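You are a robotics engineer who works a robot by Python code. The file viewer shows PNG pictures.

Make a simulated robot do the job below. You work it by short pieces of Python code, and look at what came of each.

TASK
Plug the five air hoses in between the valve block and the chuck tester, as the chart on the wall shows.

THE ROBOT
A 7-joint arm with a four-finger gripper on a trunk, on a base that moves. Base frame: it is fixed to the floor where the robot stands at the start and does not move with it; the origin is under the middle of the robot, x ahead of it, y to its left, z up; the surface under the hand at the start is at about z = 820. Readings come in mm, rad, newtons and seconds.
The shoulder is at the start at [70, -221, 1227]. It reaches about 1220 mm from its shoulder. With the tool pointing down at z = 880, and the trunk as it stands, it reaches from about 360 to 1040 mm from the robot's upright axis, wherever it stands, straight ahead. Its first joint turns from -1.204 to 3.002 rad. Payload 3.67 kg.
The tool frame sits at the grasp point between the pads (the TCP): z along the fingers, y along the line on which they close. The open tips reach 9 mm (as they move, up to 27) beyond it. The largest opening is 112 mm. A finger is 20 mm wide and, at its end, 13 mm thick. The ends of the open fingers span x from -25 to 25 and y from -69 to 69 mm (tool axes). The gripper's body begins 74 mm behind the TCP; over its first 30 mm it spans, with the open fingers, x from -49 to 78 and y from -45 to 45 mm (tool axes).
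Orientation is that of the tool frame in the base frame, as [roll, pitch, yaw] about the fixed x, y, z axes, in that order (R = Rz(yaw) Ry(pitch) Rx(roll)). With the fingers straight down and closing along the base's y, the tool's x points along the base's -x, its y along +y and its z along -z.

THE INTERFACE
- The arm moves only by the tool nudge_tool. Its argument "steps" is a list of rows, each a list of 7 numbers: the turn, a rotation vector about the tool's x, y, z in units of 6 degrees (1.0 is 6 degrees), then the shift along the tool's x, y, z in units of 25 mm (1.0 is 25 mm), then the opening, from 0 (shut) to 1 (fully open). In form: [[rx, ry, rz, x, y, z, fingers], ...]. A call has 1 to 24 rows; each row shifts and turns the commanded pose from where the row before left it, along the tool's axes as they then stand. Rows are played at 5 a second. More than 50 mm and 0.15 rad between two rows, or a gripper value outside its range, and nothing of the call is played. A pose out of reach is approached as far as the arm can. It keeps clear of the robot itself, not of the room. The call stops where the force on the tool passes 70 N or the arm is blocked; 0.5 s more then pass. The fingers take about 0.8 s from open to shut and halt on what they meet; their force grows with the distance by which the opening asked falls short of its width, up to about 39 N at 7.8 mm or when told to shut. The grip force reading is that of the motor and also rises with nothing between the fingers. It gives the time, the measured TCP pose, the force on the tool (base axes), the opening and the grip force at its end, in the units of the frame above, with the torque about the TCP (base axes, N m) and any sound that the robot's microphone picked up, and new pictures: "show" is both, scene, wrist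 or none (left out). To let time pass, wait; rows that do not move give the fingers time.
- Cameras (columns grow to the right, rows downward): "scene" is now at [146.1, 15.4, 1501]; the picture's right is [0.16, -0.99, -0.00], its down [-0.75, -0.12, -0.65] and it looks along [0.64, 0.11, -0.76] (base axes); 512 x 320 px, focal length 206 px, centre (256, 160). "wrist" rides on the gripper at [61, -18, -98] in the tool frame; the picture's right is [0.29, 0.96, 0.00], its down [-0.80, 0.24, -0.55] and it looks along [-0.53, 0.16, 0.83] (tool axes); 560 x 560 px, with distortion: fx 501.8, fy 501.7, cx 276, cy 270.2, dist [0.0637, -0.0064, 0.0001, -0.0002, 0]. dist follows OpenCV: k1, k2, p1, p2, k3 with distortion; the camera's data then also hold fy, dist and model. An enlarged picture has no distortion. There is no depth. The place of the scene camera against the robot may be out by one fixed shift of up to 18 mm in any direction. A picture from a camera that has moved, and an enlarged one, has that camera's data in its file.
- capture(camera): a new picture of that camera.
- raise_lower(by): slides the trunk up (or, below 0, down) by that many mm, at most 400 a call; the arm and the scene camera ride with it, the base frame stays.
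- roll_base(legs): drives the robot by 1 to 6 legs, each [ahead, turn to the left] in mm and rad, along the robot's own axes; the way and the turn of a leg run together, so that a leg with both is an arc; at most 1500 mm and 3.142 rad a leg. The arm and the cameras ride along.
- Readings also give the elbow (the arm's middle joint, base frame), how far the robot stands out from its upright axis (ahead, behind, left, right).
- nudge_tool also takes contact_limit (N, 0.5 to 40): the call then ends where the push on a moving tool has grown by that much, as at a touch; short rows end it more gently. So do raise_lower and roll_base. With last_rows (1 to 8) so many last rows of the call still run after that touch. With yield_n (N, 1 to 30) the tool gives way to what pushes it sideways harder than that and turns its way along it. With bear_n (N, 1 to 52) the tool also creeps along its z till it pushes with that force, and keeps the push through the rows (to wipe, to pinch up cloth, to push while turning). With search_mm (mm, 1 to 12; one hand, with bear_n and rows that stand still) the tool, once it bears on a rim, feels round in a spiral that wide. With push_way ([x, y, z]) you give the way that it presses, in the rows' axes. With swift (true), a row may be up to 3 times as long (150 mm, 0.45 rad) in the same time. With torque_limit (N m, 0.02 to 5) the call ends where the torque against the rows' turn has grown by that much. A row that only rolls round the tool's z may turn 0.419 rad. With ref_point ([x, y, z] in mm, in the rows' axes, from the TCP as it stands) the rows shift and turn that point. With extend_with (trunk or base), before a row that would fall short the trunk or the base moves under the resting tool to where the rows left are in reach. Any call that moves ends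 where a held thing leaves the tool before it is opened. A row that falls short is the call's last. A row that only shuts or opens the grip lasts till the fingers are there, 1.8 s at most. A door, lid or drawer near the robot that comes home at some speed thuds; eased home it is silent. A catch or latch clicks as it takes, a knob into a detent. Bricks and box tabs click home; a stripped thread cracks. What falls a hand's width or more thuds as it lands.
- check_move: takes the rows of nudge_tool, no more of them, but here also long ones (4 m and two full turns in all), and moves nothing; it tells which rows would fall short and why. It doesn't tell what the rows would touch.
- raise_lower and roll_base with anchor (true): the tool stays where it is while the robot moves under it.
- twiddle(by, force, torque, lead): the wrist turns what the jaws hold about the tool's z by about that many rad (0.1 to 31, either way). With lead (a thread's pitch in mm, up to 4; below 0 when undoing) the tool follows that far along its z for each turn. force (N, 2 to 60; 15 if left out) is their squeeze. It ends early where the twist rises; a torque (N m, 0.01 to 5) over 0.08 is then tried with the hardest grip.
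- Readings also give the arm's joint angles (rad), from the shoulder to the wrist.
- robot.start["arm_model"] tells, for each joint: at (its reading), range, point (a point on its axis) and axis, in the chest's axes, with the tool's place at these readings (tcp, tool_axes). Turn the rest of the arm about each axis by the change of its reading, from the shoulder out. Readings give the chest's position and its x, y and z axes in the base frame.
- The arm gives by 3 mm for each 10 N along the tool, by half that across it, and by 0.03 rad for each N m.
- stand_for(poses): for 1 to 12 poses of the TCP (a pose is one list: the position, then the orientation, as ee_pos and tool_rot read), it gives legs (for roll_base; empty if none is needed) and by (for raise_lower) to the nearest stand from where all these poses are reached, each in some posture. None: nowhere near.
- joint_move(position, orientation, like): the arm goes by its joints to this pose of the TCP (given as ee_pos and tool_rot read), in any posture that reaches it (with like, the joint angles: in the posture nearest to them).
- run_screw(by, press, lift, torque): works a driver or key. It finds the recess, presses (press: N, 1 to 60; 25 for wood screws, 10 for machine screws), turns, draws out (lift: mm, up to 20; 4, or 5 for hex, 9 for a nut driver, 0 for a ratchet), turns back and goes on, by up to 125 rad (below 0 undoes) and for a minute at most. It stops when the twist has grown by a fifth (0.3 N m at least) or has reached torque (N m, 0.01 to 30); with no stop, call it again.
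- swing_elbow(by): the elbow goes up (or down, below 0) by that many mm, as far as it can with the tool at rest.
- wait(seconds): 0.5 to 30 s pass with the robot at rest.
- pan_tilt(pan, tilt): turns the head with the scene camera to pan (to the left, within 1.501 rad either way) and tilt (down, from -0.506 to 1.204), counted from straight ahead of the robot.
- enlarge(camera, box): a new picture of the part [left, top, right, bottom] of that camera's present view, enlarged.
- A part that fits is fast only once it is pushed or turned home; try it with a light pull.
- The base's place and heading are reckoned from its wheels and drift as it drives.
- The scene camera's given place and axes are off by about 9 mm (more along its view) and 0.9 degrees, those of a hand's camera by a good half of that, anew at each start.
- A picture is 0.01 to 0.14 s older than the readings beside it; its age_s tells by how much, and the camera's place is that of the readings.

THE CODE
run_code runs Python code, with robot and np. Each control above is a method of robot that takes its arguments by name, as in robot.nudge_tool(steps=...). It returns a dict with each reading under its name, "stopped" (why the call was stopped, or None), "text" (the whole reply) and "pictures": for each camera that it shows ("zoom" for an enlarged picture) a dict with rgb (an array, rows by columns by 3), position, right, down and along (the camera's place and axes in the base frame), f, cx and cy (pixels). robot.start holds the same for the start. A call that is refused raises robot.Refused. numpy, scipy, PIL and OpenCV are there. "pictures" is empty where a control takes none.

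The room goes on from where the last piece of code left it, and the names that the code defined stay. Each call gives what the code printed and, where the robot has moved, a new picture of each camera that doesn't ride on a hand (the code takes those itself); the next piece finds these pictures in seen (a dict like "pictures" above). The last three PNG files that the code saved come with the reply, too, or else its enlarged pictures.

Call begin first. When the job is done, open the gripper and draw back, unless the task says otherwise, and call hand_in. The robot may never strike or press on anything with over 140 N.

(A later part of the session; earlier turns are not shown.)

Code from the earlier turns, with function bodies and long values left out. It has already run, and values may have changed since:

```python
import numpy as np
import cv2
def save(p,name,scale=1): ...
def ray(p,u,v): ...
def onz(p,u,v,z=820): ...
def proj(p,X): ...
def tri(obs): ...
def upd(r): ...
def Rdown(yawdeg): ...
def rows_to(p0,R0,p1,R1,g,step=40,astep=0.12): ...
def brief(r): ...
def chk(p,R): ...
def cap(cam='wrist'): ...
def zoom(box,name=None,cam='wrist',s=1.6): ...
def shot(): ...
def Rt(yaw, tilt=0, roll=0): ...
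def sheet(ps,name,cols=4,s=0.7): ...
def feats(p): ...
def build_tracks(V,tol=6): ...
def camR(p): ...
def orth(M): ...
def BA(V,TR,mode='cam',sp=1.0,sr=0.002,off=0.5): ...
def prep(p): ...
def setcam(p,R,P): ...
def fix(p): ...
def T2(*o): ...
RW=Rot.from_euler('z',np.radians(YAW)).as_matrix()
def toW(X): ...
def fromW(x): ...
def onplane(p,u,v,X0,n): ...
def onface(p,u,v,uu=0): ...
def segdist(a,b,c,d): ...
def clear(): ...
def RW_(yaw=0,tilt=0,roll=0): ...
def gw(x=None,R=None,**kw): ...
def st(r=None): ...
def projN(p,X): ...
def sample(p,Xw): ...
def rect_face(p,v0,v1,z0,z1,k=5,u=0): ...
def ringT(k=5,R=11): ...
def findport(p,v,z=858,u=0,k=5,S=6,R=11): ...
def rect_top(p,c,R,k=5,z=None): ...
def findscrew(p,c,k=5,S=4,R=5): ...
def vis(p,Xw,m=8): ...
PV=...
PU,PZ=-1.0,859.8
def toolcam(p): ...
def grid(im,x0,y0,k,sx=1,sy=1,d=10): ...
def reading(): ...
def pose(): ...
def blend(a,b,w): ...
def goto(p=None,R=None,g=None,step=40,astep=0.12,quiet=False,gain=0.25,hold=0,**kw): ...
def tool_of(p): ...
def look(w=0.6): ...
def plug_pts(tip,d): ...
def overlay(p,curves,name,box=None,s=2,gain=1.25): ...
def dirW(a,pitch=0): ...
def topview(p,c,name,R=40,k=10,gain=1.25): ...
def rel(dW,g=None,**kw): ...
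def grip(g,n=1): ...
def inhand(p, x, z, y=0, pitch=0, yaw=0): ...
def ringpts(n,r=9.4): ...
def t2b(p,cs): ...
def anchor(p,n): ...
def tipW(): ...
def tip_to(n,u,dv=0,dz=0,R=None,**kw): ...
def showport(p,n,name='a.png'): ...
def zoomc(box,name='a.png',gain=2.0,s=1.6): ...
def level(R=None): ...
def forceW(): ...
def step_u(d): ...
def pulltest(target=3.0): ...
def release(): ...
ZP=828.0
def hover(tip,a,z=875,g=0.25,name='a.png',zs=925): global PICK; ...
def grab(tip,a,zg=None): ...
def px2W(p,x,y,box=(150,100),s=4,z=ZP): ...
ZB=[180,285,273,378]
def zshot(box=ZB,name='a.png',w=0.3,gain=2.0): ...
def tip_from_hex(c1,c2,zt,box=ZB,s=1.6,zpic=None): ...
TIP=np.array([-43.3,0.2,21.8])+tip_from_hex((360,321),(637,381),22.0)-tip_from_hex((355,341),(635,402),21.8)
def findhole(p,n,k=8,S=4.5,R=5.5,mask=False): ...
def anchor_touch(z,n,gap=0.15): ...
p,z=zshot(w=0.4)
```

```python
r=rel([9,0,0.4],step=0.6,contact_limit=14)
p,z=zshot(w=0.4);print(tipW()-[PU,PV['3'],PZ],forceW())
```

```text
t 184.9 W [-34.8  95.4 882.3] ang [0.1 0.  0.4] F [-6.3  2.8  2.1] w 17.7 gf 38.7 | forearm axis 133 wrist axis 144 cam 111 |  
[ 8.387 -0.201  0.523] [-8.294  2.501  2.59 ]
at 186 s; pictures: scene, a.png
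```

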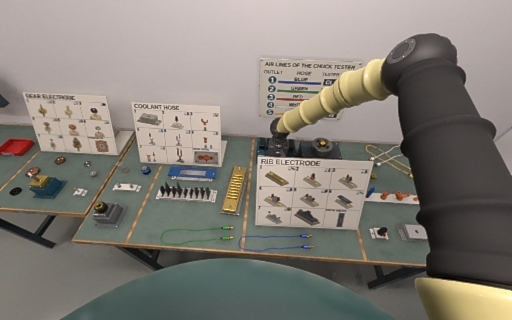

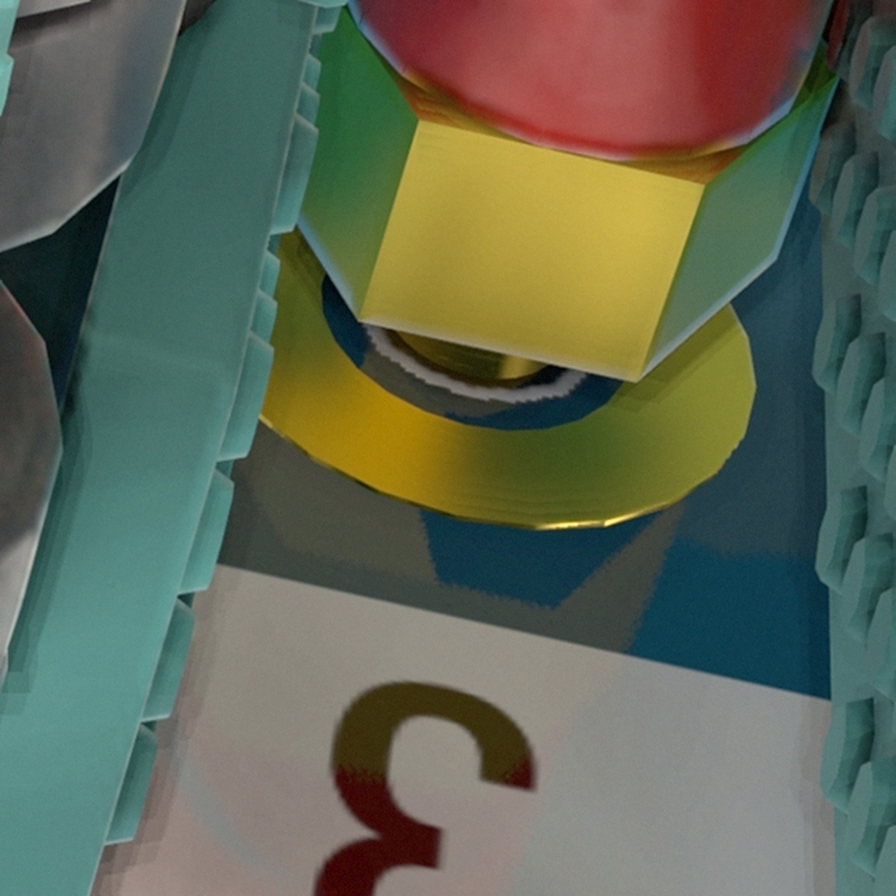

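```python
def home(maxf=18):
    snap=False
    for i in range(6):
        f=forceW();d=tipW()[0]-PU
        rem=max(1.5,min(6,14-d+1.0))
        r=rel([rem,float(np.clip(0.2*f[1],-0.7,0.7)),float(np.clip(0.2*f[2],-0.7,0.7))],step=0.6,contact_limit=20,gain=0.4)
        snap=snap or 'snap' in r['text'] or 'click' in r['text']
        f=forceW();print('  depth %.1f'%(tipW()[0]-PU),f.round(1),snap)
        if f[0]<-maxf or (snap and f[0]<-12): break
    return snap
sn=home()
ok=pulltest();print(sn,ok)
p,z=zshot(box=[180,260,273,353])
```

```text
>> heard: snap
t 189.4 W [-30.6  96.2 883.1] ang [0.2 0.2 0.4] F [-11.6   2.    3.4] w 17.7 gf 38.7 | forearm axis 137 wrist axis 149 cam 113 |  
  depth 13.0 [-10.    1.8   3.2] True
t 191.4 W [-29.2  96.6 883.1] ang [0.1 0.3 0.4] F [-11.3   2.1  -0.7] w 17.7 gf 39.0 | forearm axis 138 wrist axis 151 cam 114 |  
  depth 14.4 [-11.1   2.2  -0.6] True
t 193.4 W [-28.6  96.9 882.8] ang [0.  0.4 0.4] F [-13.7   2.6  -0.2] w 17.7 gf 38.9 | forearm axis 139 wrist axis 152 cam 115 |  
  depth 14.8 [-14.3   1.6   1.7] True
  back -2.0 F [-9.4  0.3  1. ]
  back -4.0 F [-6.1 -0.   0.8]
  back -5.9 F [-1.2  2.1 -0. ]
  back -6.9 F [ 2.1  1.9 -0.4]
  back -7.2 F [ 2.6  1.4 -2. ]
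  back -7.5 F [ 2.5  1.2 -2.5]
  back -7.8 F [ 5.1 -0.1 -2.3]
True True
at 202 s; pictures: scene, a.png
```

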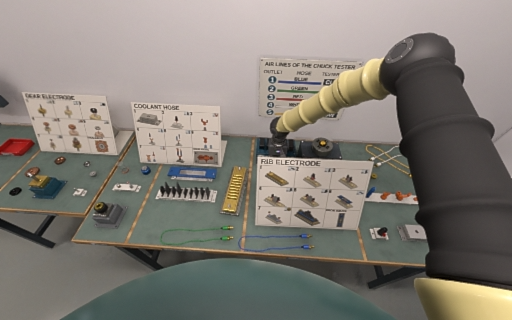

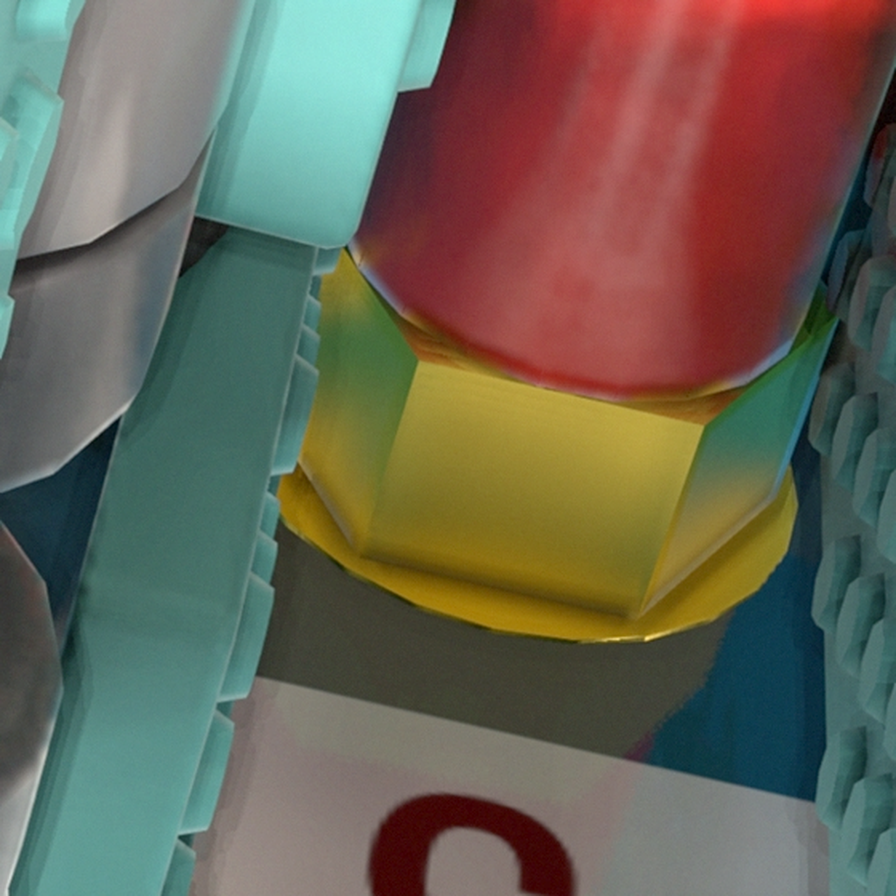

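```python
release()
gw([-40,96,1000],RW_(0),step=25)
gw([-40,60,1160],RW_(0),g=1.0,step=30)
gw([-20,-60,1180],RW_(-90,-10))
p=look();save(p,'a.png',1.6);pg=p
gw([0,-420,1170],RW_(-90,-10))
pr1=look();save(pr1,'b.png',2)
gw([0,-480,1150],RW_(0,-10))
pr2=look();save(pr2,'c.png',2)
```

```text
t 202.9 W [-30.3  96.7 882. ] ang [ 0.  -0.1  0.4] F [ 0.2 -0.4  0.3] w 24.0 gf 0.2 | forearm axis 136 wrist axis 148 cam 114 |  
t 204.3 W [-31.6  96.7 906.9] ang [-0.  -0.1  0. ] F [ 0.2  0.1 -0.5] w 24.0 gf 0.1 | forearm axis 148 wrist axis 147 cam 96 |  
t 205.6 W [ -40.1   96.  1000.3] ang [-0.  -0.1 -0. ] F [ 0.   0.3 -0.2] w 24.0 gf 0.0 | forearm axis 196 wrist axis 139 cam 74 |  
t 207.4 W [ -40.3   60.4 1159.8] ang [ 0.   0.1 -0. ] F [ 0.8 -0.6 -0.2] w 111.6 gf 0.0 | forearm axis 329 wrist axis 158 cam 204 |  
t 210.7 W [ -19.8  -59.9 1180.2] ang [ -0.1  10.  -90. ] F [ 0.1  0.2 -0.8] w 111.6 gf 0.0 | forearm axis 351 wrist axis 183 cam 262 |  
t 214.2 W [  -0.7 -420.4 1170.5] ang [ -0.1  10.  -90. ] F [ 0.   0.1 -0.2] w 111.6 gf 0.1 | forearm axis 410 wrist axis 262 cam 291 |  
t 218.8 W [   0.1 -480.1 1150.2] ang [-0.1 10.  -0. ] F [ 0.5 -1.  -0.1] w 111.6 gf 0.0 | forearm axis 407 wrist axis 301 cam 346 |
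at 220 s; pictures: scene, a.png, b.png, c.png
```

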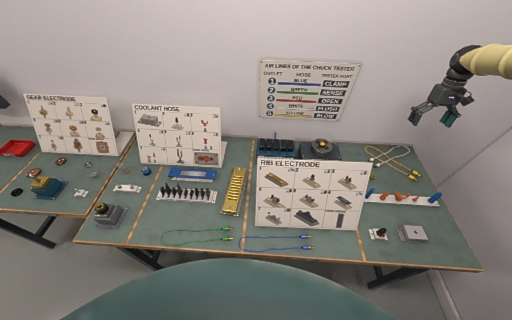

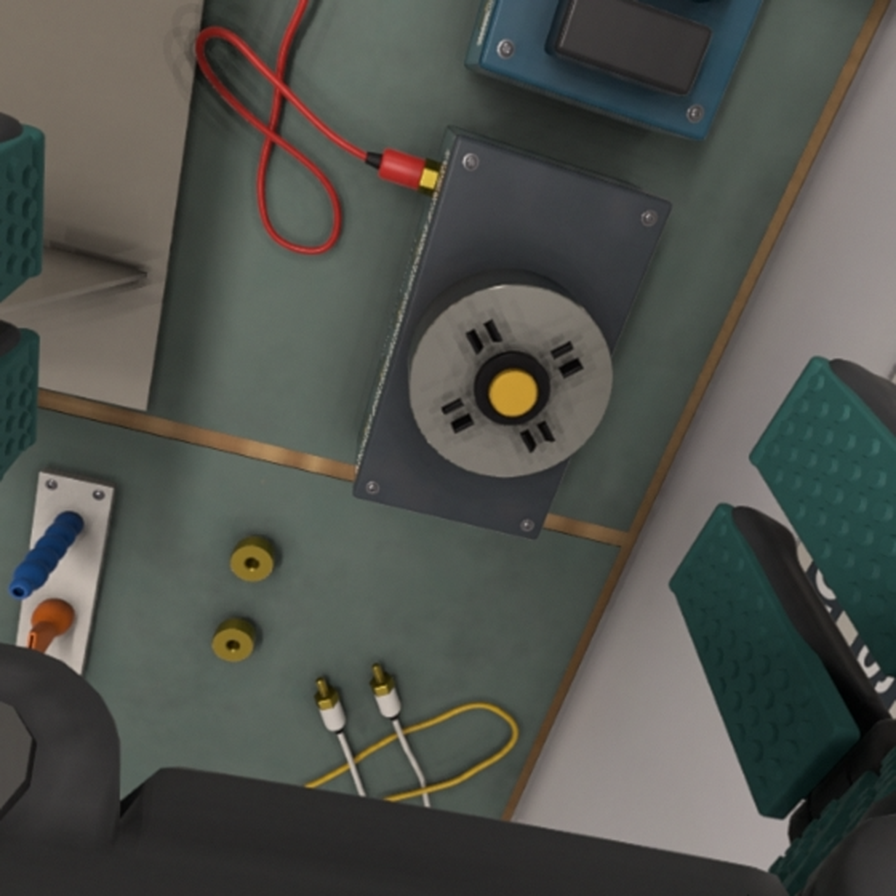

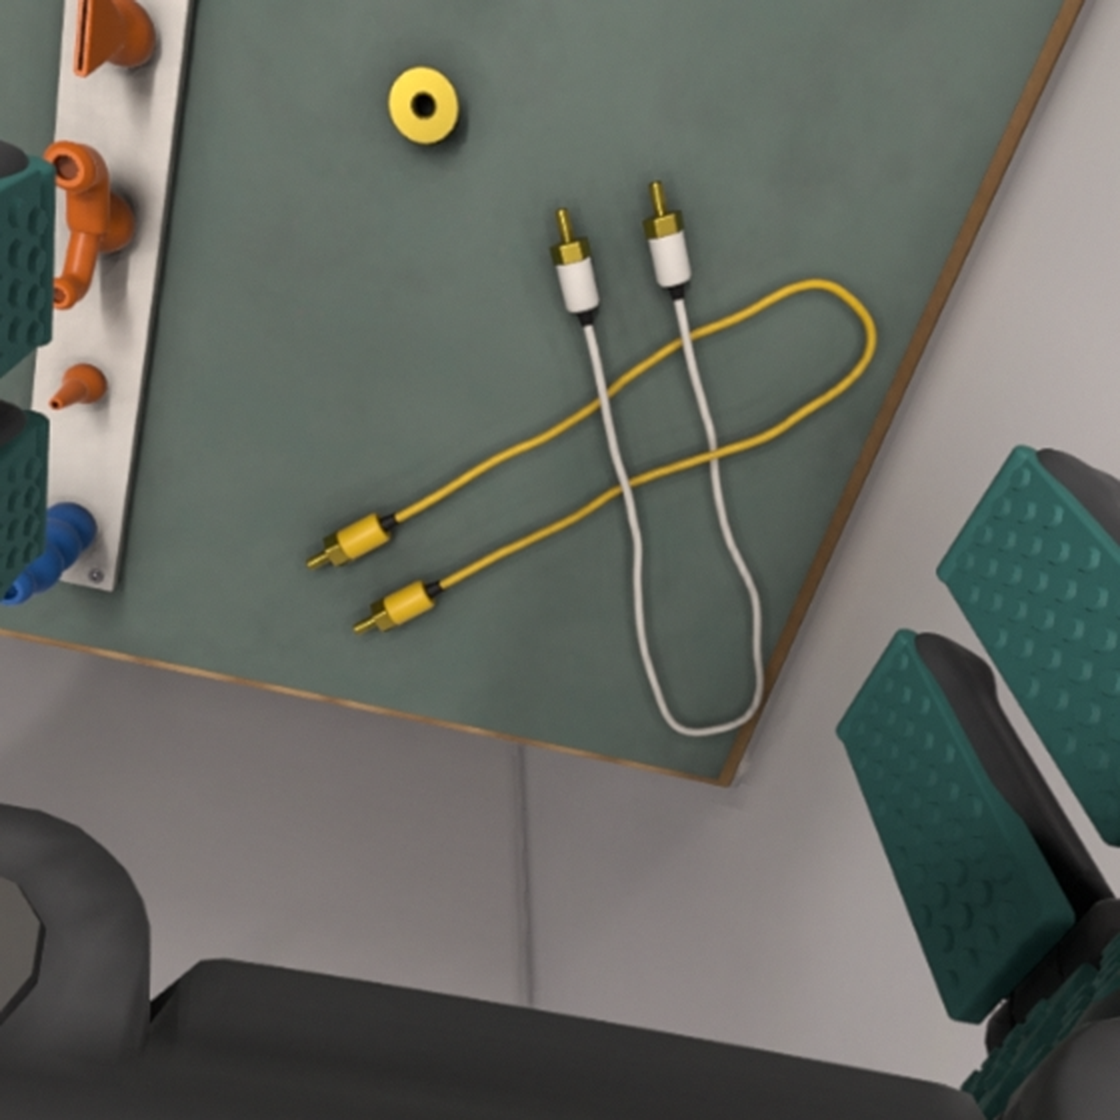

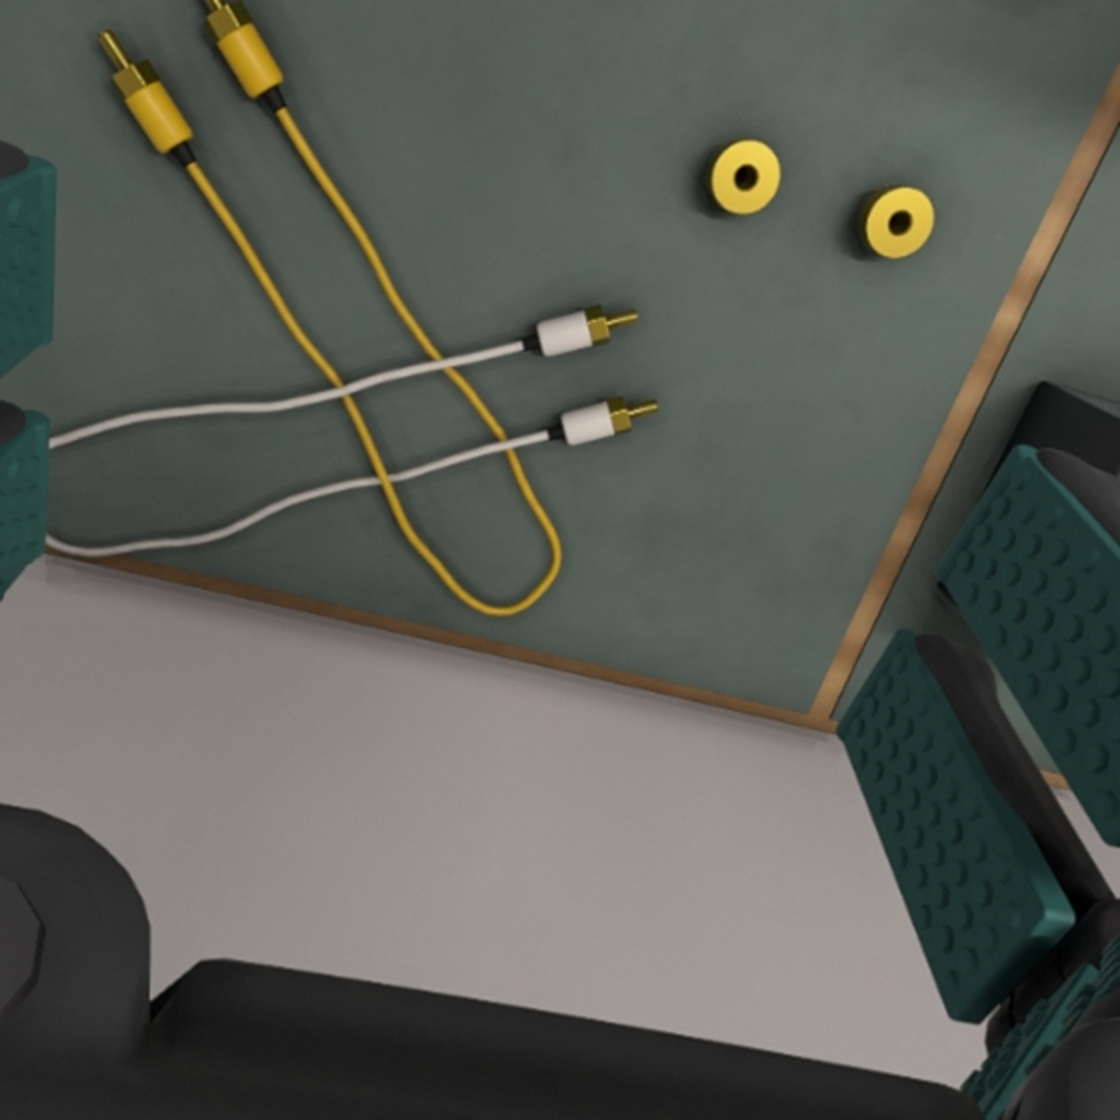

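```python
z=zoom([150,160,280,290],'a.png')
def mapview(p,u0,u1,v0,v1,name,zz=824,k=2.2,d=50,gain=1.3):
    uu,vv=np.meshgrid(np.arange(u1,u0,-1/k),np.arange(v1,v0,-1/k),indexing='ij')
    im=sample(p,np.stack([uu,vv,np.full_like(uu,zz)],-1))
    im=grid(np.clip(im*float(gain),0,255).astype(np.uint8),v1,u1,k,-1,-1,d)
    if name: save(im,name)
    return im
mapview(pr1,-200,220,-720,-280,'b.png')
mapview(pg,-200,220,-450,50,'c.png',k=2)
def PW(p,x,y,s=2,z=ZP): return toW(onz(p,x/s,y/s,z))
for n,(t,b) in dict(Wa=((562,211),(588,324)),Wb=((656,183),(679,298)),Ya=((310,565),(396,519)),Yb=((357,629),(441,586))).items():
    T=PW(pr1,*t);Bq=PW(pr1,*b);print(n,T,Bq,np.degrees(np.arctan2(*(T-Bq)[1::-1])),np.linalg.norm(T-Bq))
for n,(t,b) in dict(Wa=((636,317),(523,345)),Wb=((656,407),(548,435)),Yb=((105,35),(190,163))).items():
    T=PW(pr2,*t);Bq=PW(pr2,*b);print(n,T,Bq,np.degrees(np.arctan2(*(T-Bq)[1::-1])),np.linalg.norm(T-Bq))
NUTS=[PW(pr2,745,177,z=835),PW(pr2,899,222,z=835)];print(NUTS)
```

```text
Wa [  23.463 -411.929  828.   ] [  48.736 -454.932  828.   ] 120.4427007726025 49.87895076587266
Wb [  58.853 -389.98   828.   ] [  84.706 -432.73   828.   ] 121.16360259099514 49.96042330748953
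Ya [ -48.013 -605.995  828.   ] [ -13.092 -570.96   828.   ] -134.90574499288445 49.46648493442028
Yb [ -18.396 -635.441  828.   ] [  16.714 -600.752  828.   ] -135.34644156674952 49.356486169622656
Wa [  21.145 -412.401  828.   ] [  46.114 -455.925  828.   ] 119.84177013625964 50.17774209992679
Wb [  56.629 -390.868  828.   ] [  82.236 -433.861  828.   ] 120.77796600828793 50.04097802455774
Yb [ -21.025 -635.847  828.   ] [  13.774 -600.893  828.   ] -134.87242682262521 49.32271243219903
[array([ -44.567, -389.343,  835.   ]), array([ -45.869, -321.741,  835.   ])]
at 220 s; pictures: a.png, b.png, c.png
```

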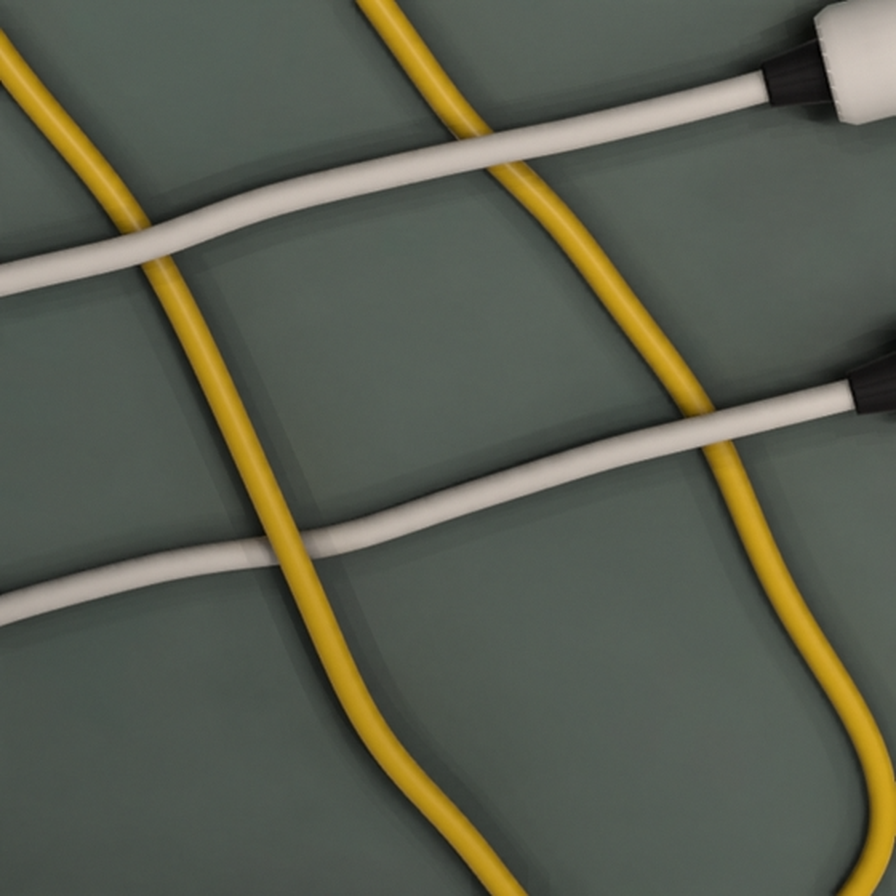

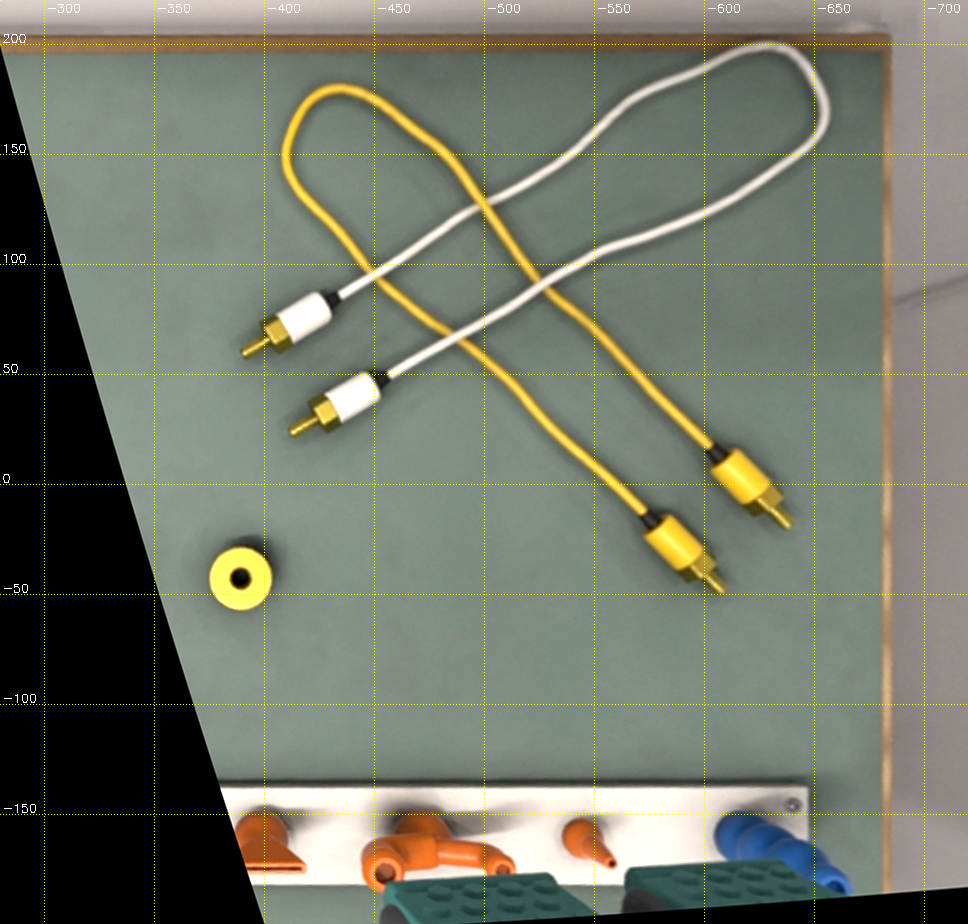

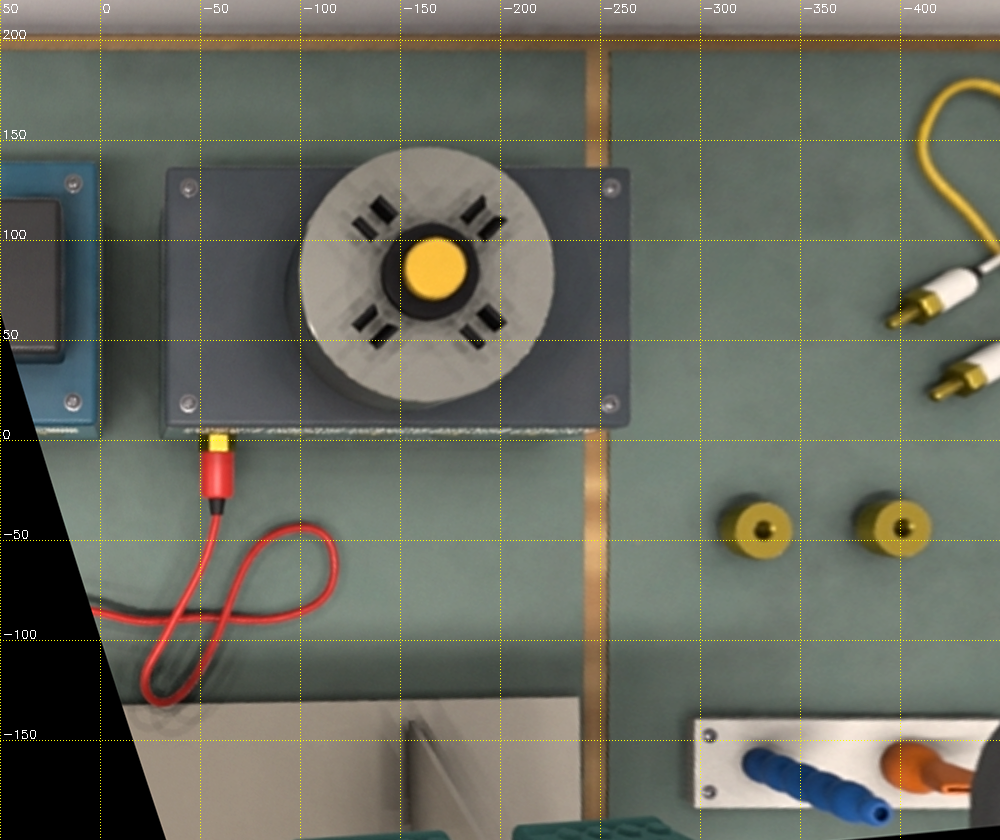

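```python
upd(robot.pan_tilt(pan=-0.45,tilt=0.6))
gw([44,-450,1050],RW_(120.2),g=0.235,step=30)
p=hover([22.3,-412.2],120.2,g=0.235)
save(p,'w.png',1.6)
```

```text
t 225.3 W [  43.9 -450.2 1049.9] ang [ -0.   -0.1 120.3] F [0.6 0.1 0.5] w 25.8 gf 0.0 | forearm axis 327 wrist axis 299 cam 383 |  
t 227.1 W [  44.  -449.7  925.5] ang [ -0.1  -0.1 120.2] F [0.3 0.9 0.8] w 25.8 gf 0.0 | forearm axis 252 wrist axis 299 cam 376 |  
t 229.5 W [  44.6 -450.1  875.3] ang [ -0.1  -0.1 120.2] F [ 0.3  0.1 -0.4] w 25.8 gf 0.0 | forearm axis 224 wrist axis 300 cam 386 |  
t 230.5 W [  45.2 -449.9  876.2] ang [ -0.1  -0.1 120.2] F [-0.1  0.  -0.3] w 25.8 gf 0.0 | forearm axis 224 wrist axis 300 cam 386 |
at 231 s; pictures: scene, a.png, w.png
```

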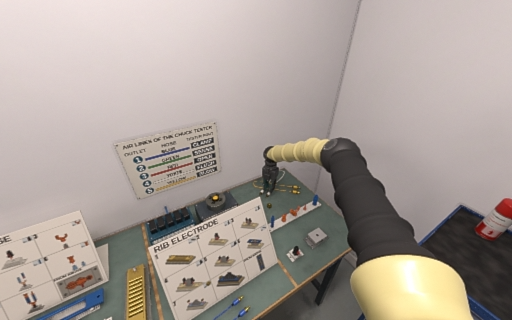

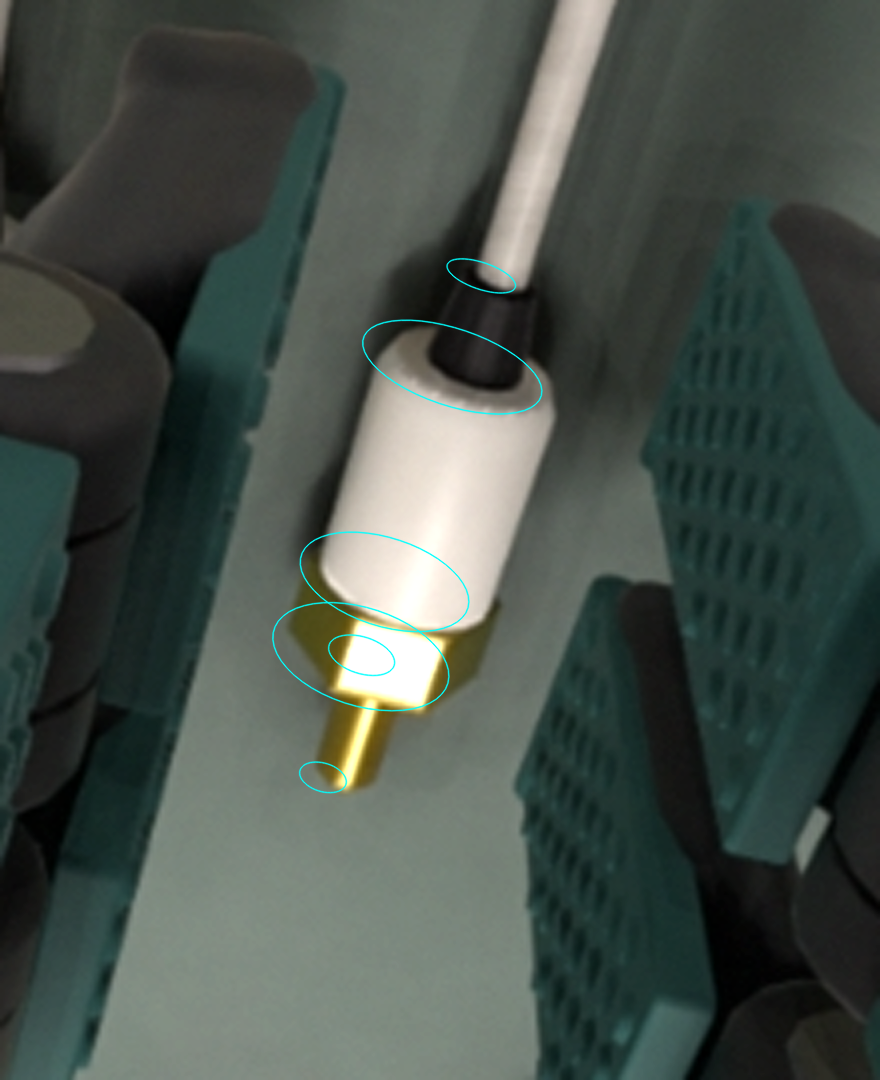

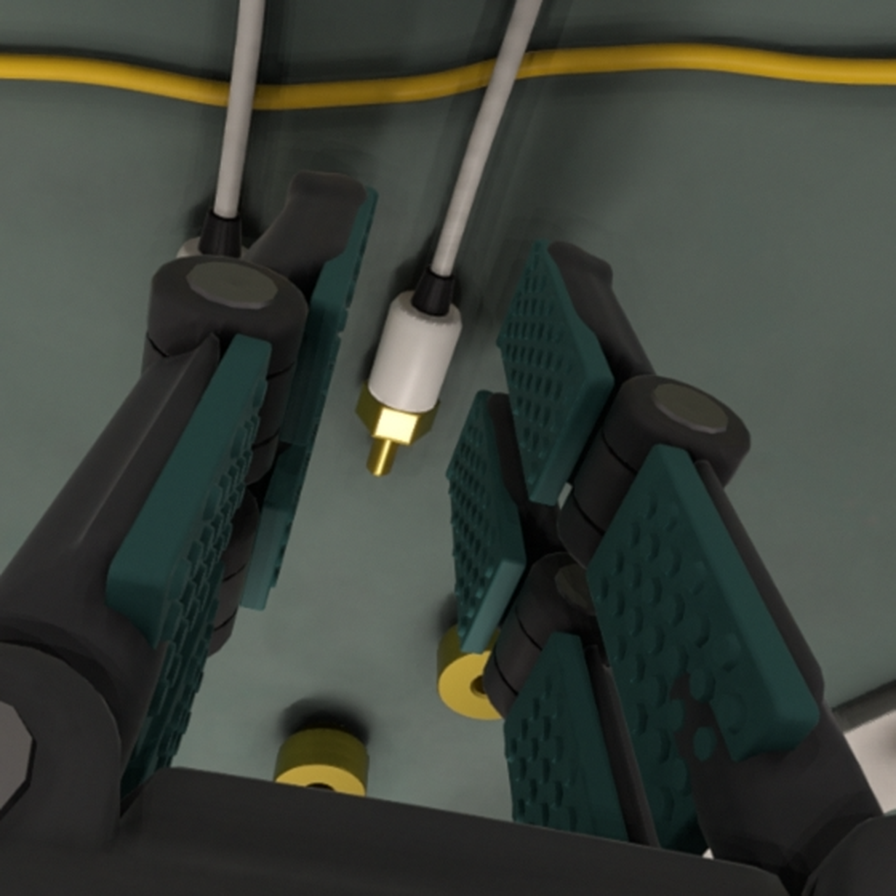

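```python
t=px2W(p,349,778);b=px2W(p,503,279);aa=np.degrees(np.arctan2(*(t-b)[1::-1]));print(t,b,aa,np.linalg.norm(t-b))
grab(t,120.3)
ztab=toW(pose()[0])[2];print(ztab)
z=zoomc(ZB,'a.png',1.3)
gw([44,-448,900],step=10)
gw([50,-420,1050],step=12)
save(zoom([200,110,340,230],None,'scene'),'b.png',2)
```

```text
[  20.608 -413.878  828.   ] [  46.606 -457.333  828.   ] 120.89058068772502 50.637648778072595
t 231.6 W [  42.7 -451.7  859.8] ang [  0.    0.1 120.3] F [-0.1 -0.6 -0.2] w 25.8 gf 0.0 | forearm axis 217 wrist axis 299 cam 389 |  
t 233.2 W [  42.6 -450.7  849.5] ang [ -0.    0.2 120.3] F [ 0.2  0.7 -0.2] w 25.8 gf 0.1 | forearm axis 211 wrist axis 298 cam 391 |  
t 234.2 W [  42.6 -451.1  849.4] ang [ -0.    0.2 120.3] F [-0.6 -0.1 -0.5] w 25.8 gf 0.0 | forearm axis 211 wrist axis 298 cam 391 |  
t 234.8 W [  42.6 -451.1  849.4] ang [ -0.    0.2 120.3] F [-0.2  0.3  1.2] w 17.9 gf 13.1 | forearm axis 211 wrist axis 298 cam 391 |  
t 235.8 W [  42.6 -451.1  849.4] ang [ -0.    0.2 120.3] F [-0.2  0.5  0.3] w 17.9 gf 38.8 | forearm axis 211 wrist axis 298 cam 391 |  
849.4453896931608
t 237.5 W [  44.1 -447.8  899.9] ang [ -0.    0.3 120.3] F [ 0.1  0.7 -0.4] w 17.9 gf 39.1 | forearm axis 236 wrist axis 297 cam 378 |  
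t 240.5 W [  50.1 -419.6 1050.1] ang [  0.    0.3 120.2] F [-0.7 -0.8 -0.7] w 17.9 gf 39.1 | forearm axis 316 wrist axis 283 cam 367 |
at 241 s; pictures: scene, a.png, b.png
```

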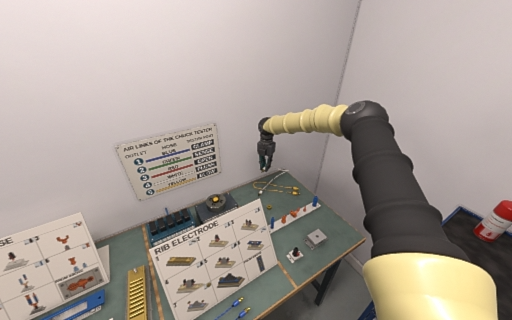

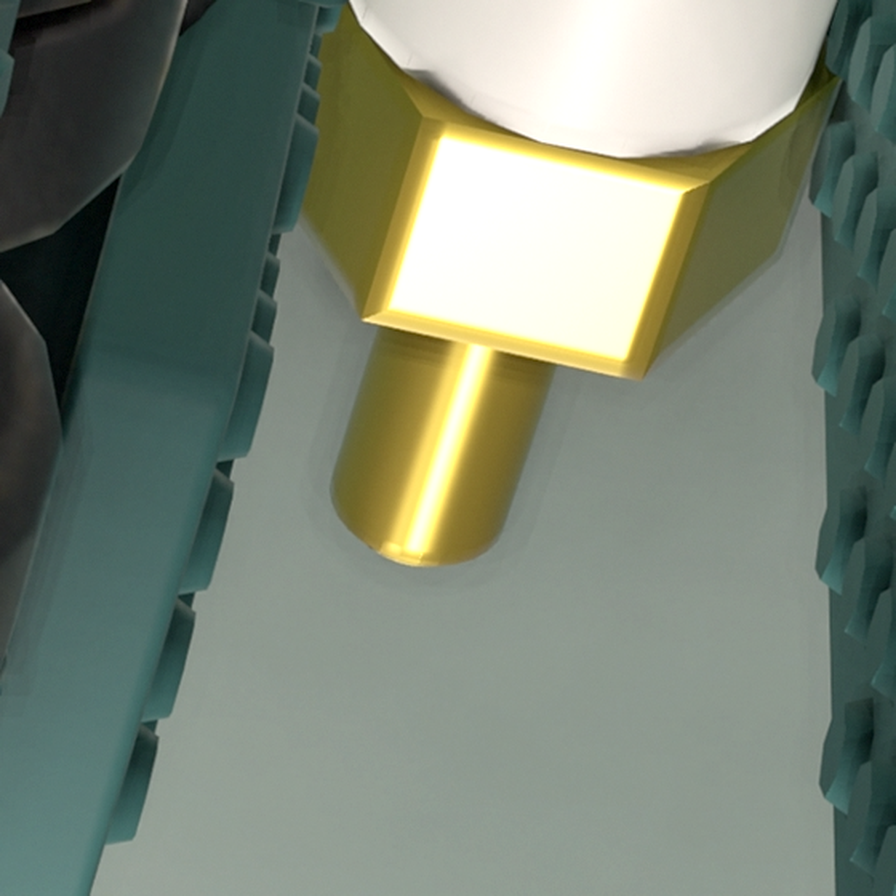

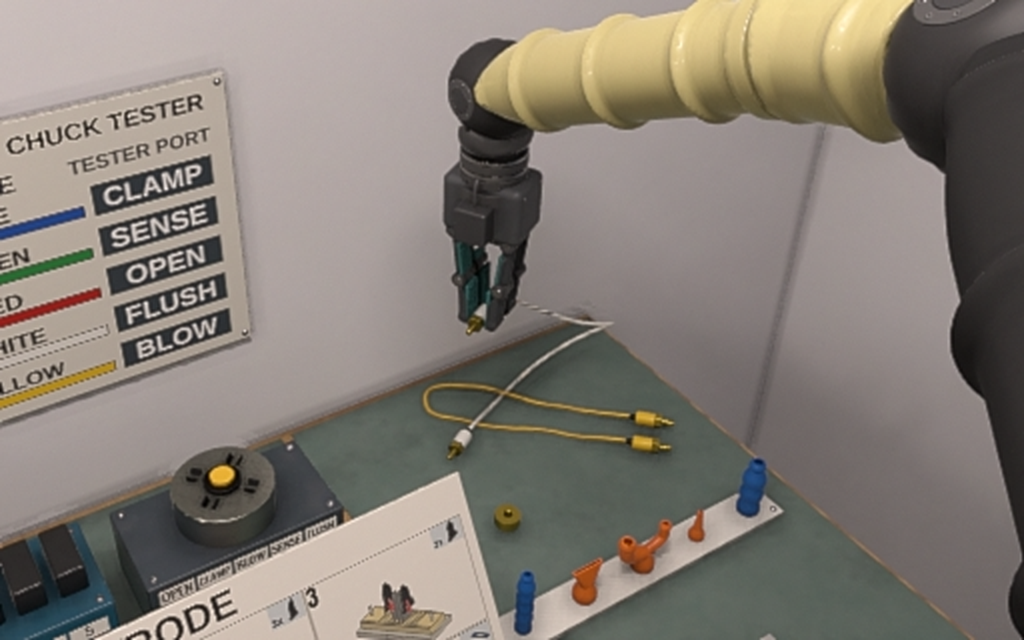

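```python
HEX=((363,320),(641,378));ZT=ztab-828
gw([53,-395,1180],step=10)
save(zoom([215,130,315,210],None,'scene'),'a.png',2)
gw([53,-385,1280],step=10)
save(zoom([215,130,315,210],None,'scene'),'b.png',2)
```

```text
t 243.8 W [  53.2 -394.7 1180.4] ang [  0.    0.3 120.2] F [ 0.6 -0.5 -0.4] w 17.9 gf 38.9 | forearm axis 401 wrist axis 288 cam 406 |  
t 246.5 W [  53.3 -384.9 1279.9] ang [  0.    0.3 120.2] F [-0.1  0.3 -0.7] w 17.9 gf 38.9 | forearm axis 473 wrist axis 331 cam 462 |
at 247 s; pictures: scene, a.png, b.png
```

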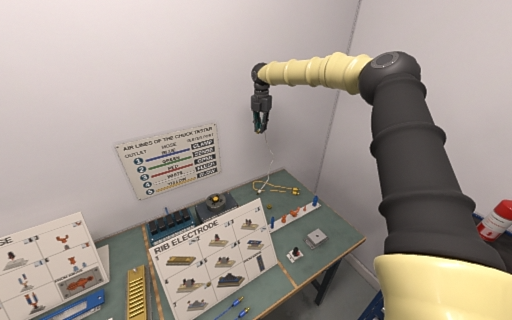

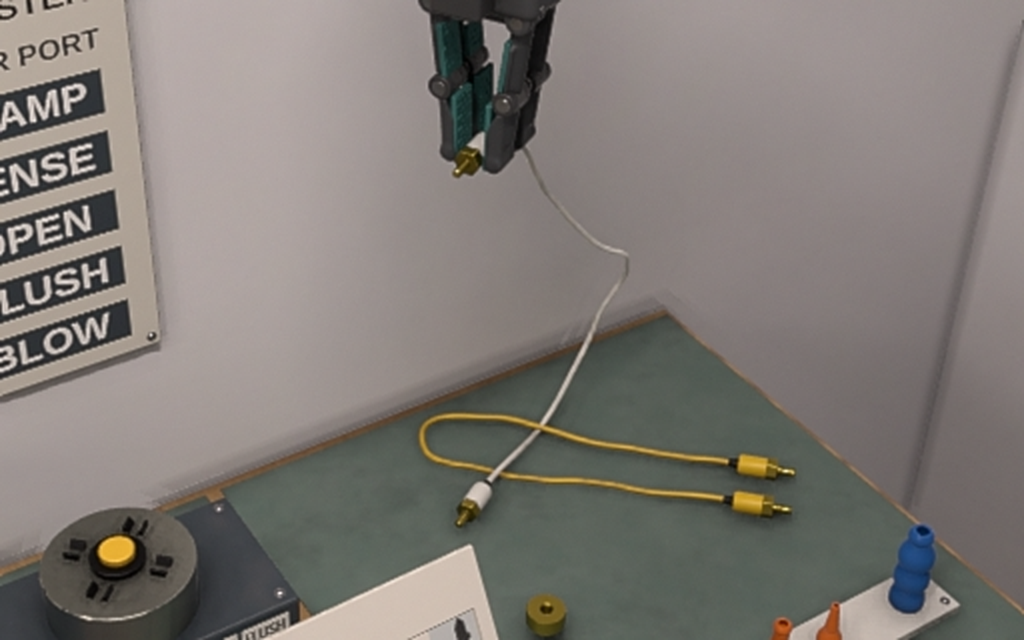

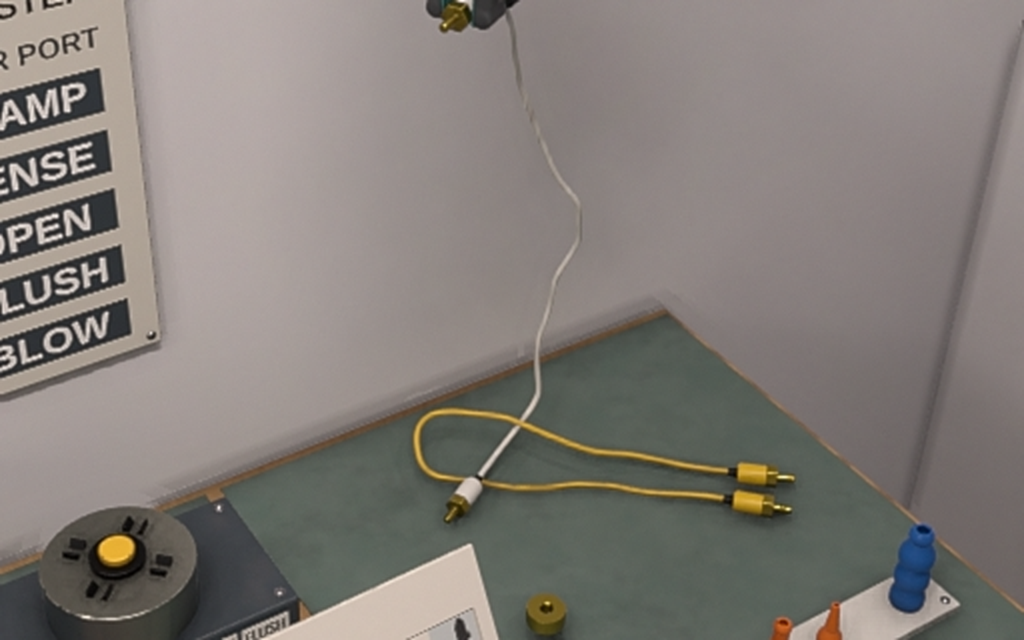

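```python
gw([50,-370,1350],step=7)
save(zoom([215,130,315,210],None,'scene'),'a.png',2)
gw([50,-365,1400],step=7)
save(zoom([215,130,315,210],None,'scene'),'b.png',2)
```

```text
t 249.8 W [  50.2 -369.9 1350.2] ang [  0.    0.3 120.2] F [ 0.1 -0.  -0.7] w 17.9 gf 39.1 | forearm axis 522 wrist axis 370 cam 505 |  
t 252.3 W [  50.4 -365.  1400.3] ang [  0.    0.3 120.2] F [-0.5  0.1 -0.9] w 17.9 gf 38.8 | forearm axis 556 wrist axis 407 cam 542 |
at 252 s; pictures: scene, a.png, b.png
```

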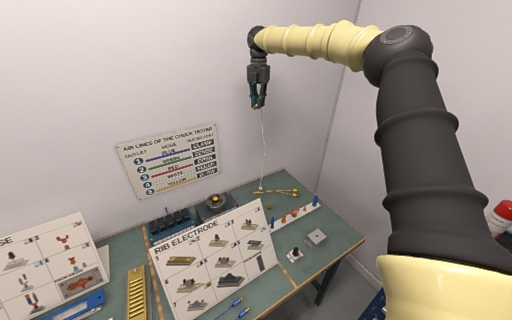

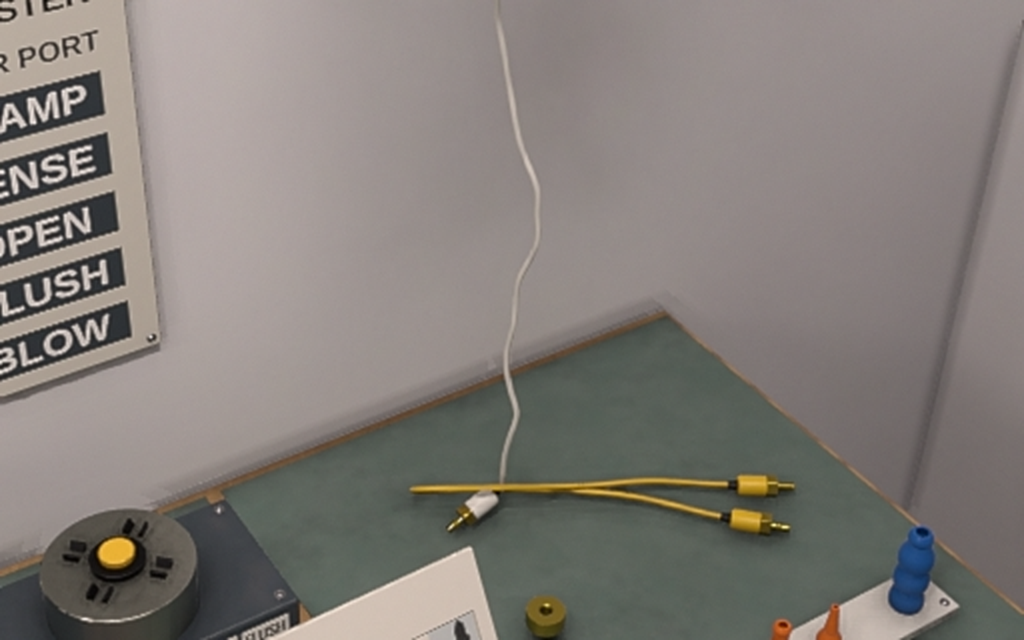

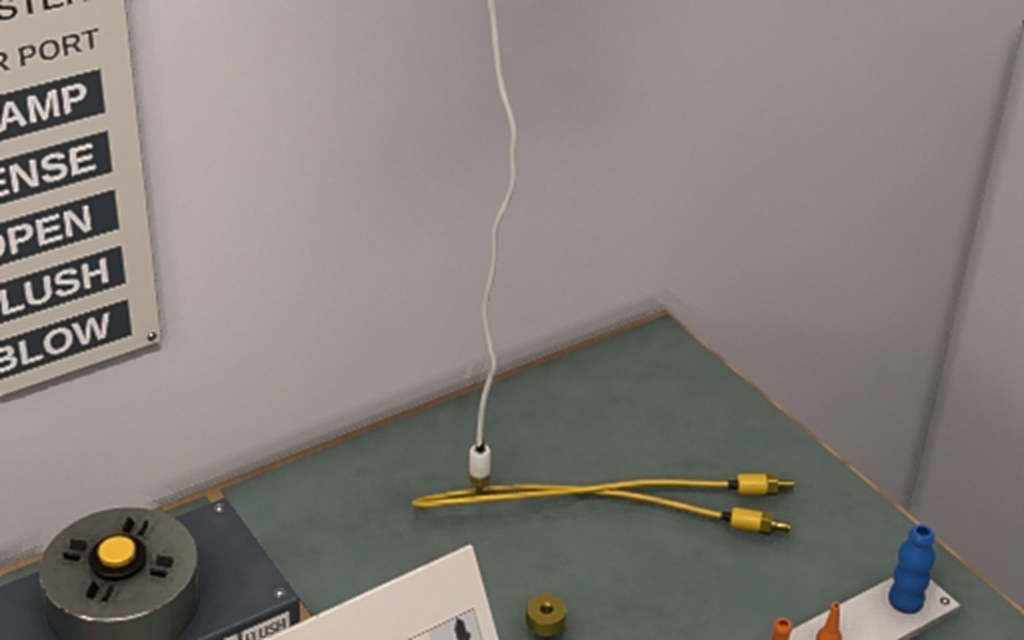

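```python
gw([50,-365,1500],step=8)
robot.wait(seconds=2)
zs=zoom([215,130,315,210],None,'scene');save(zs,'b.png',2)
p=look();save(p,'w.png',1.6)
```

```text
t 257.5 W [  50.  -364.7 1499.9] ang [  0.    0.3 120.2] F [-0.9  0.1 -0.2] w 17.9 gf 39.0 | forearm axis 612 wrist axis 488 cam 625 |
at 261 s; pictures: scene, b.png, w.png
```

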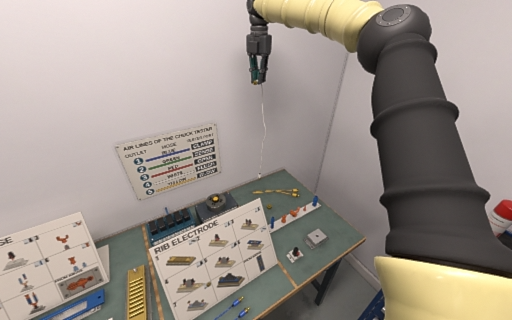

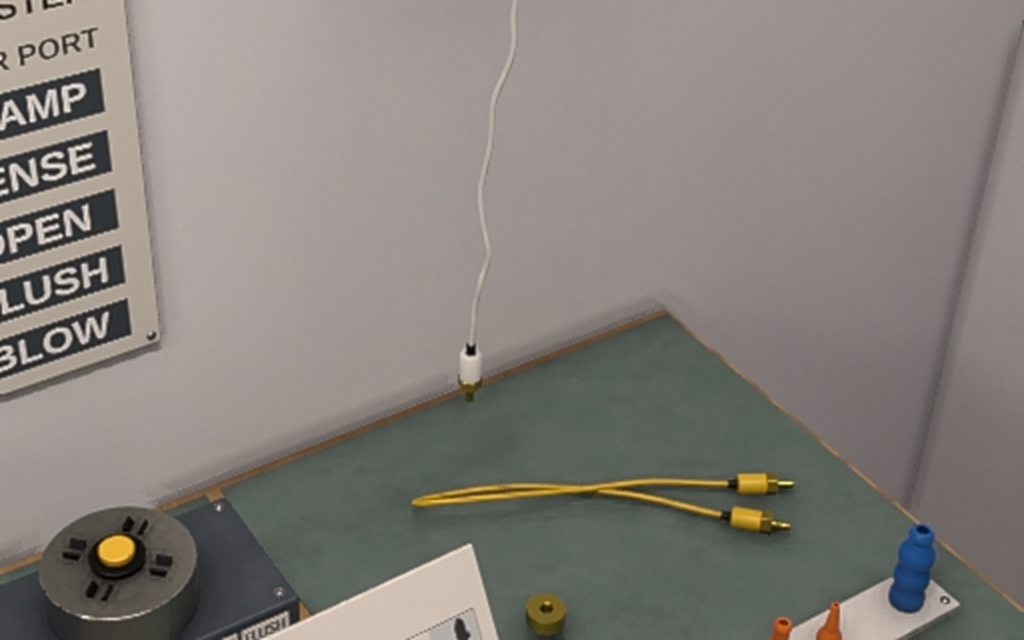

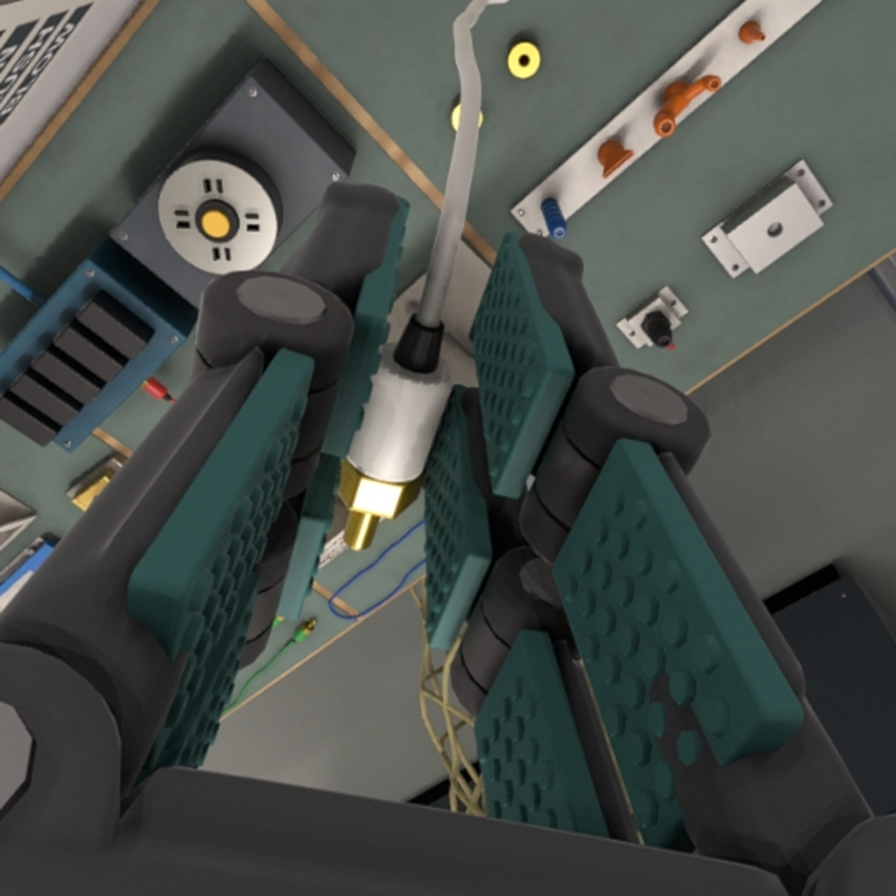

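```python
def sc(name,box=[190,150,290,230]):
    z=zoom(box,None,'scene');save(z,name,2);return z
gw([55,-272,1440],RW_(90),step=8,astep=0.05)
robot.wait(seconds=3)
sc('a.png')
gw([55,-272,1408],step=6)
gw([5,-250,1345],step=6)
sc('b.png')
gw([-55,-215,1270],step=7)
sc('c.png')
```

```text
t 263.8 W [  55.  -272.2 1439.6] ang [ 0.1  0.  90. ] F [ 0.2 -0.1  0.3] w 17.9 gf 39.1 | forearm axis 583 wrist axis 424 cam 543 |  
t 268.8 W [  55.3 -272.1 1408. ] ang [ 0.1  0.  90. ] F [-0.1 -0.5 -0.6] w 17.9 gf 38.5 | forearm axis 561 wrist axis 397 cam 516 |  
t 271.9 W [   5.1 -250.  1345.5] ang [ 0.1  0.  90. ] F [-0.4 -0.3 -0.2] w 17.9 gf 38.9 | forearm axis 510 wrist axis 317 cam 434 |  
t 275.9 W [ -54.7 -214.9 1270.1] ang [ 0.1  0.  90. ] F [ 0.1  0.7 -0.4] w 17.9 gf 38.6 | forearm axis 425 wrist axis 221 cam 336 |
at 276 s; pictures: scene, a.png, b.png, c.png
```

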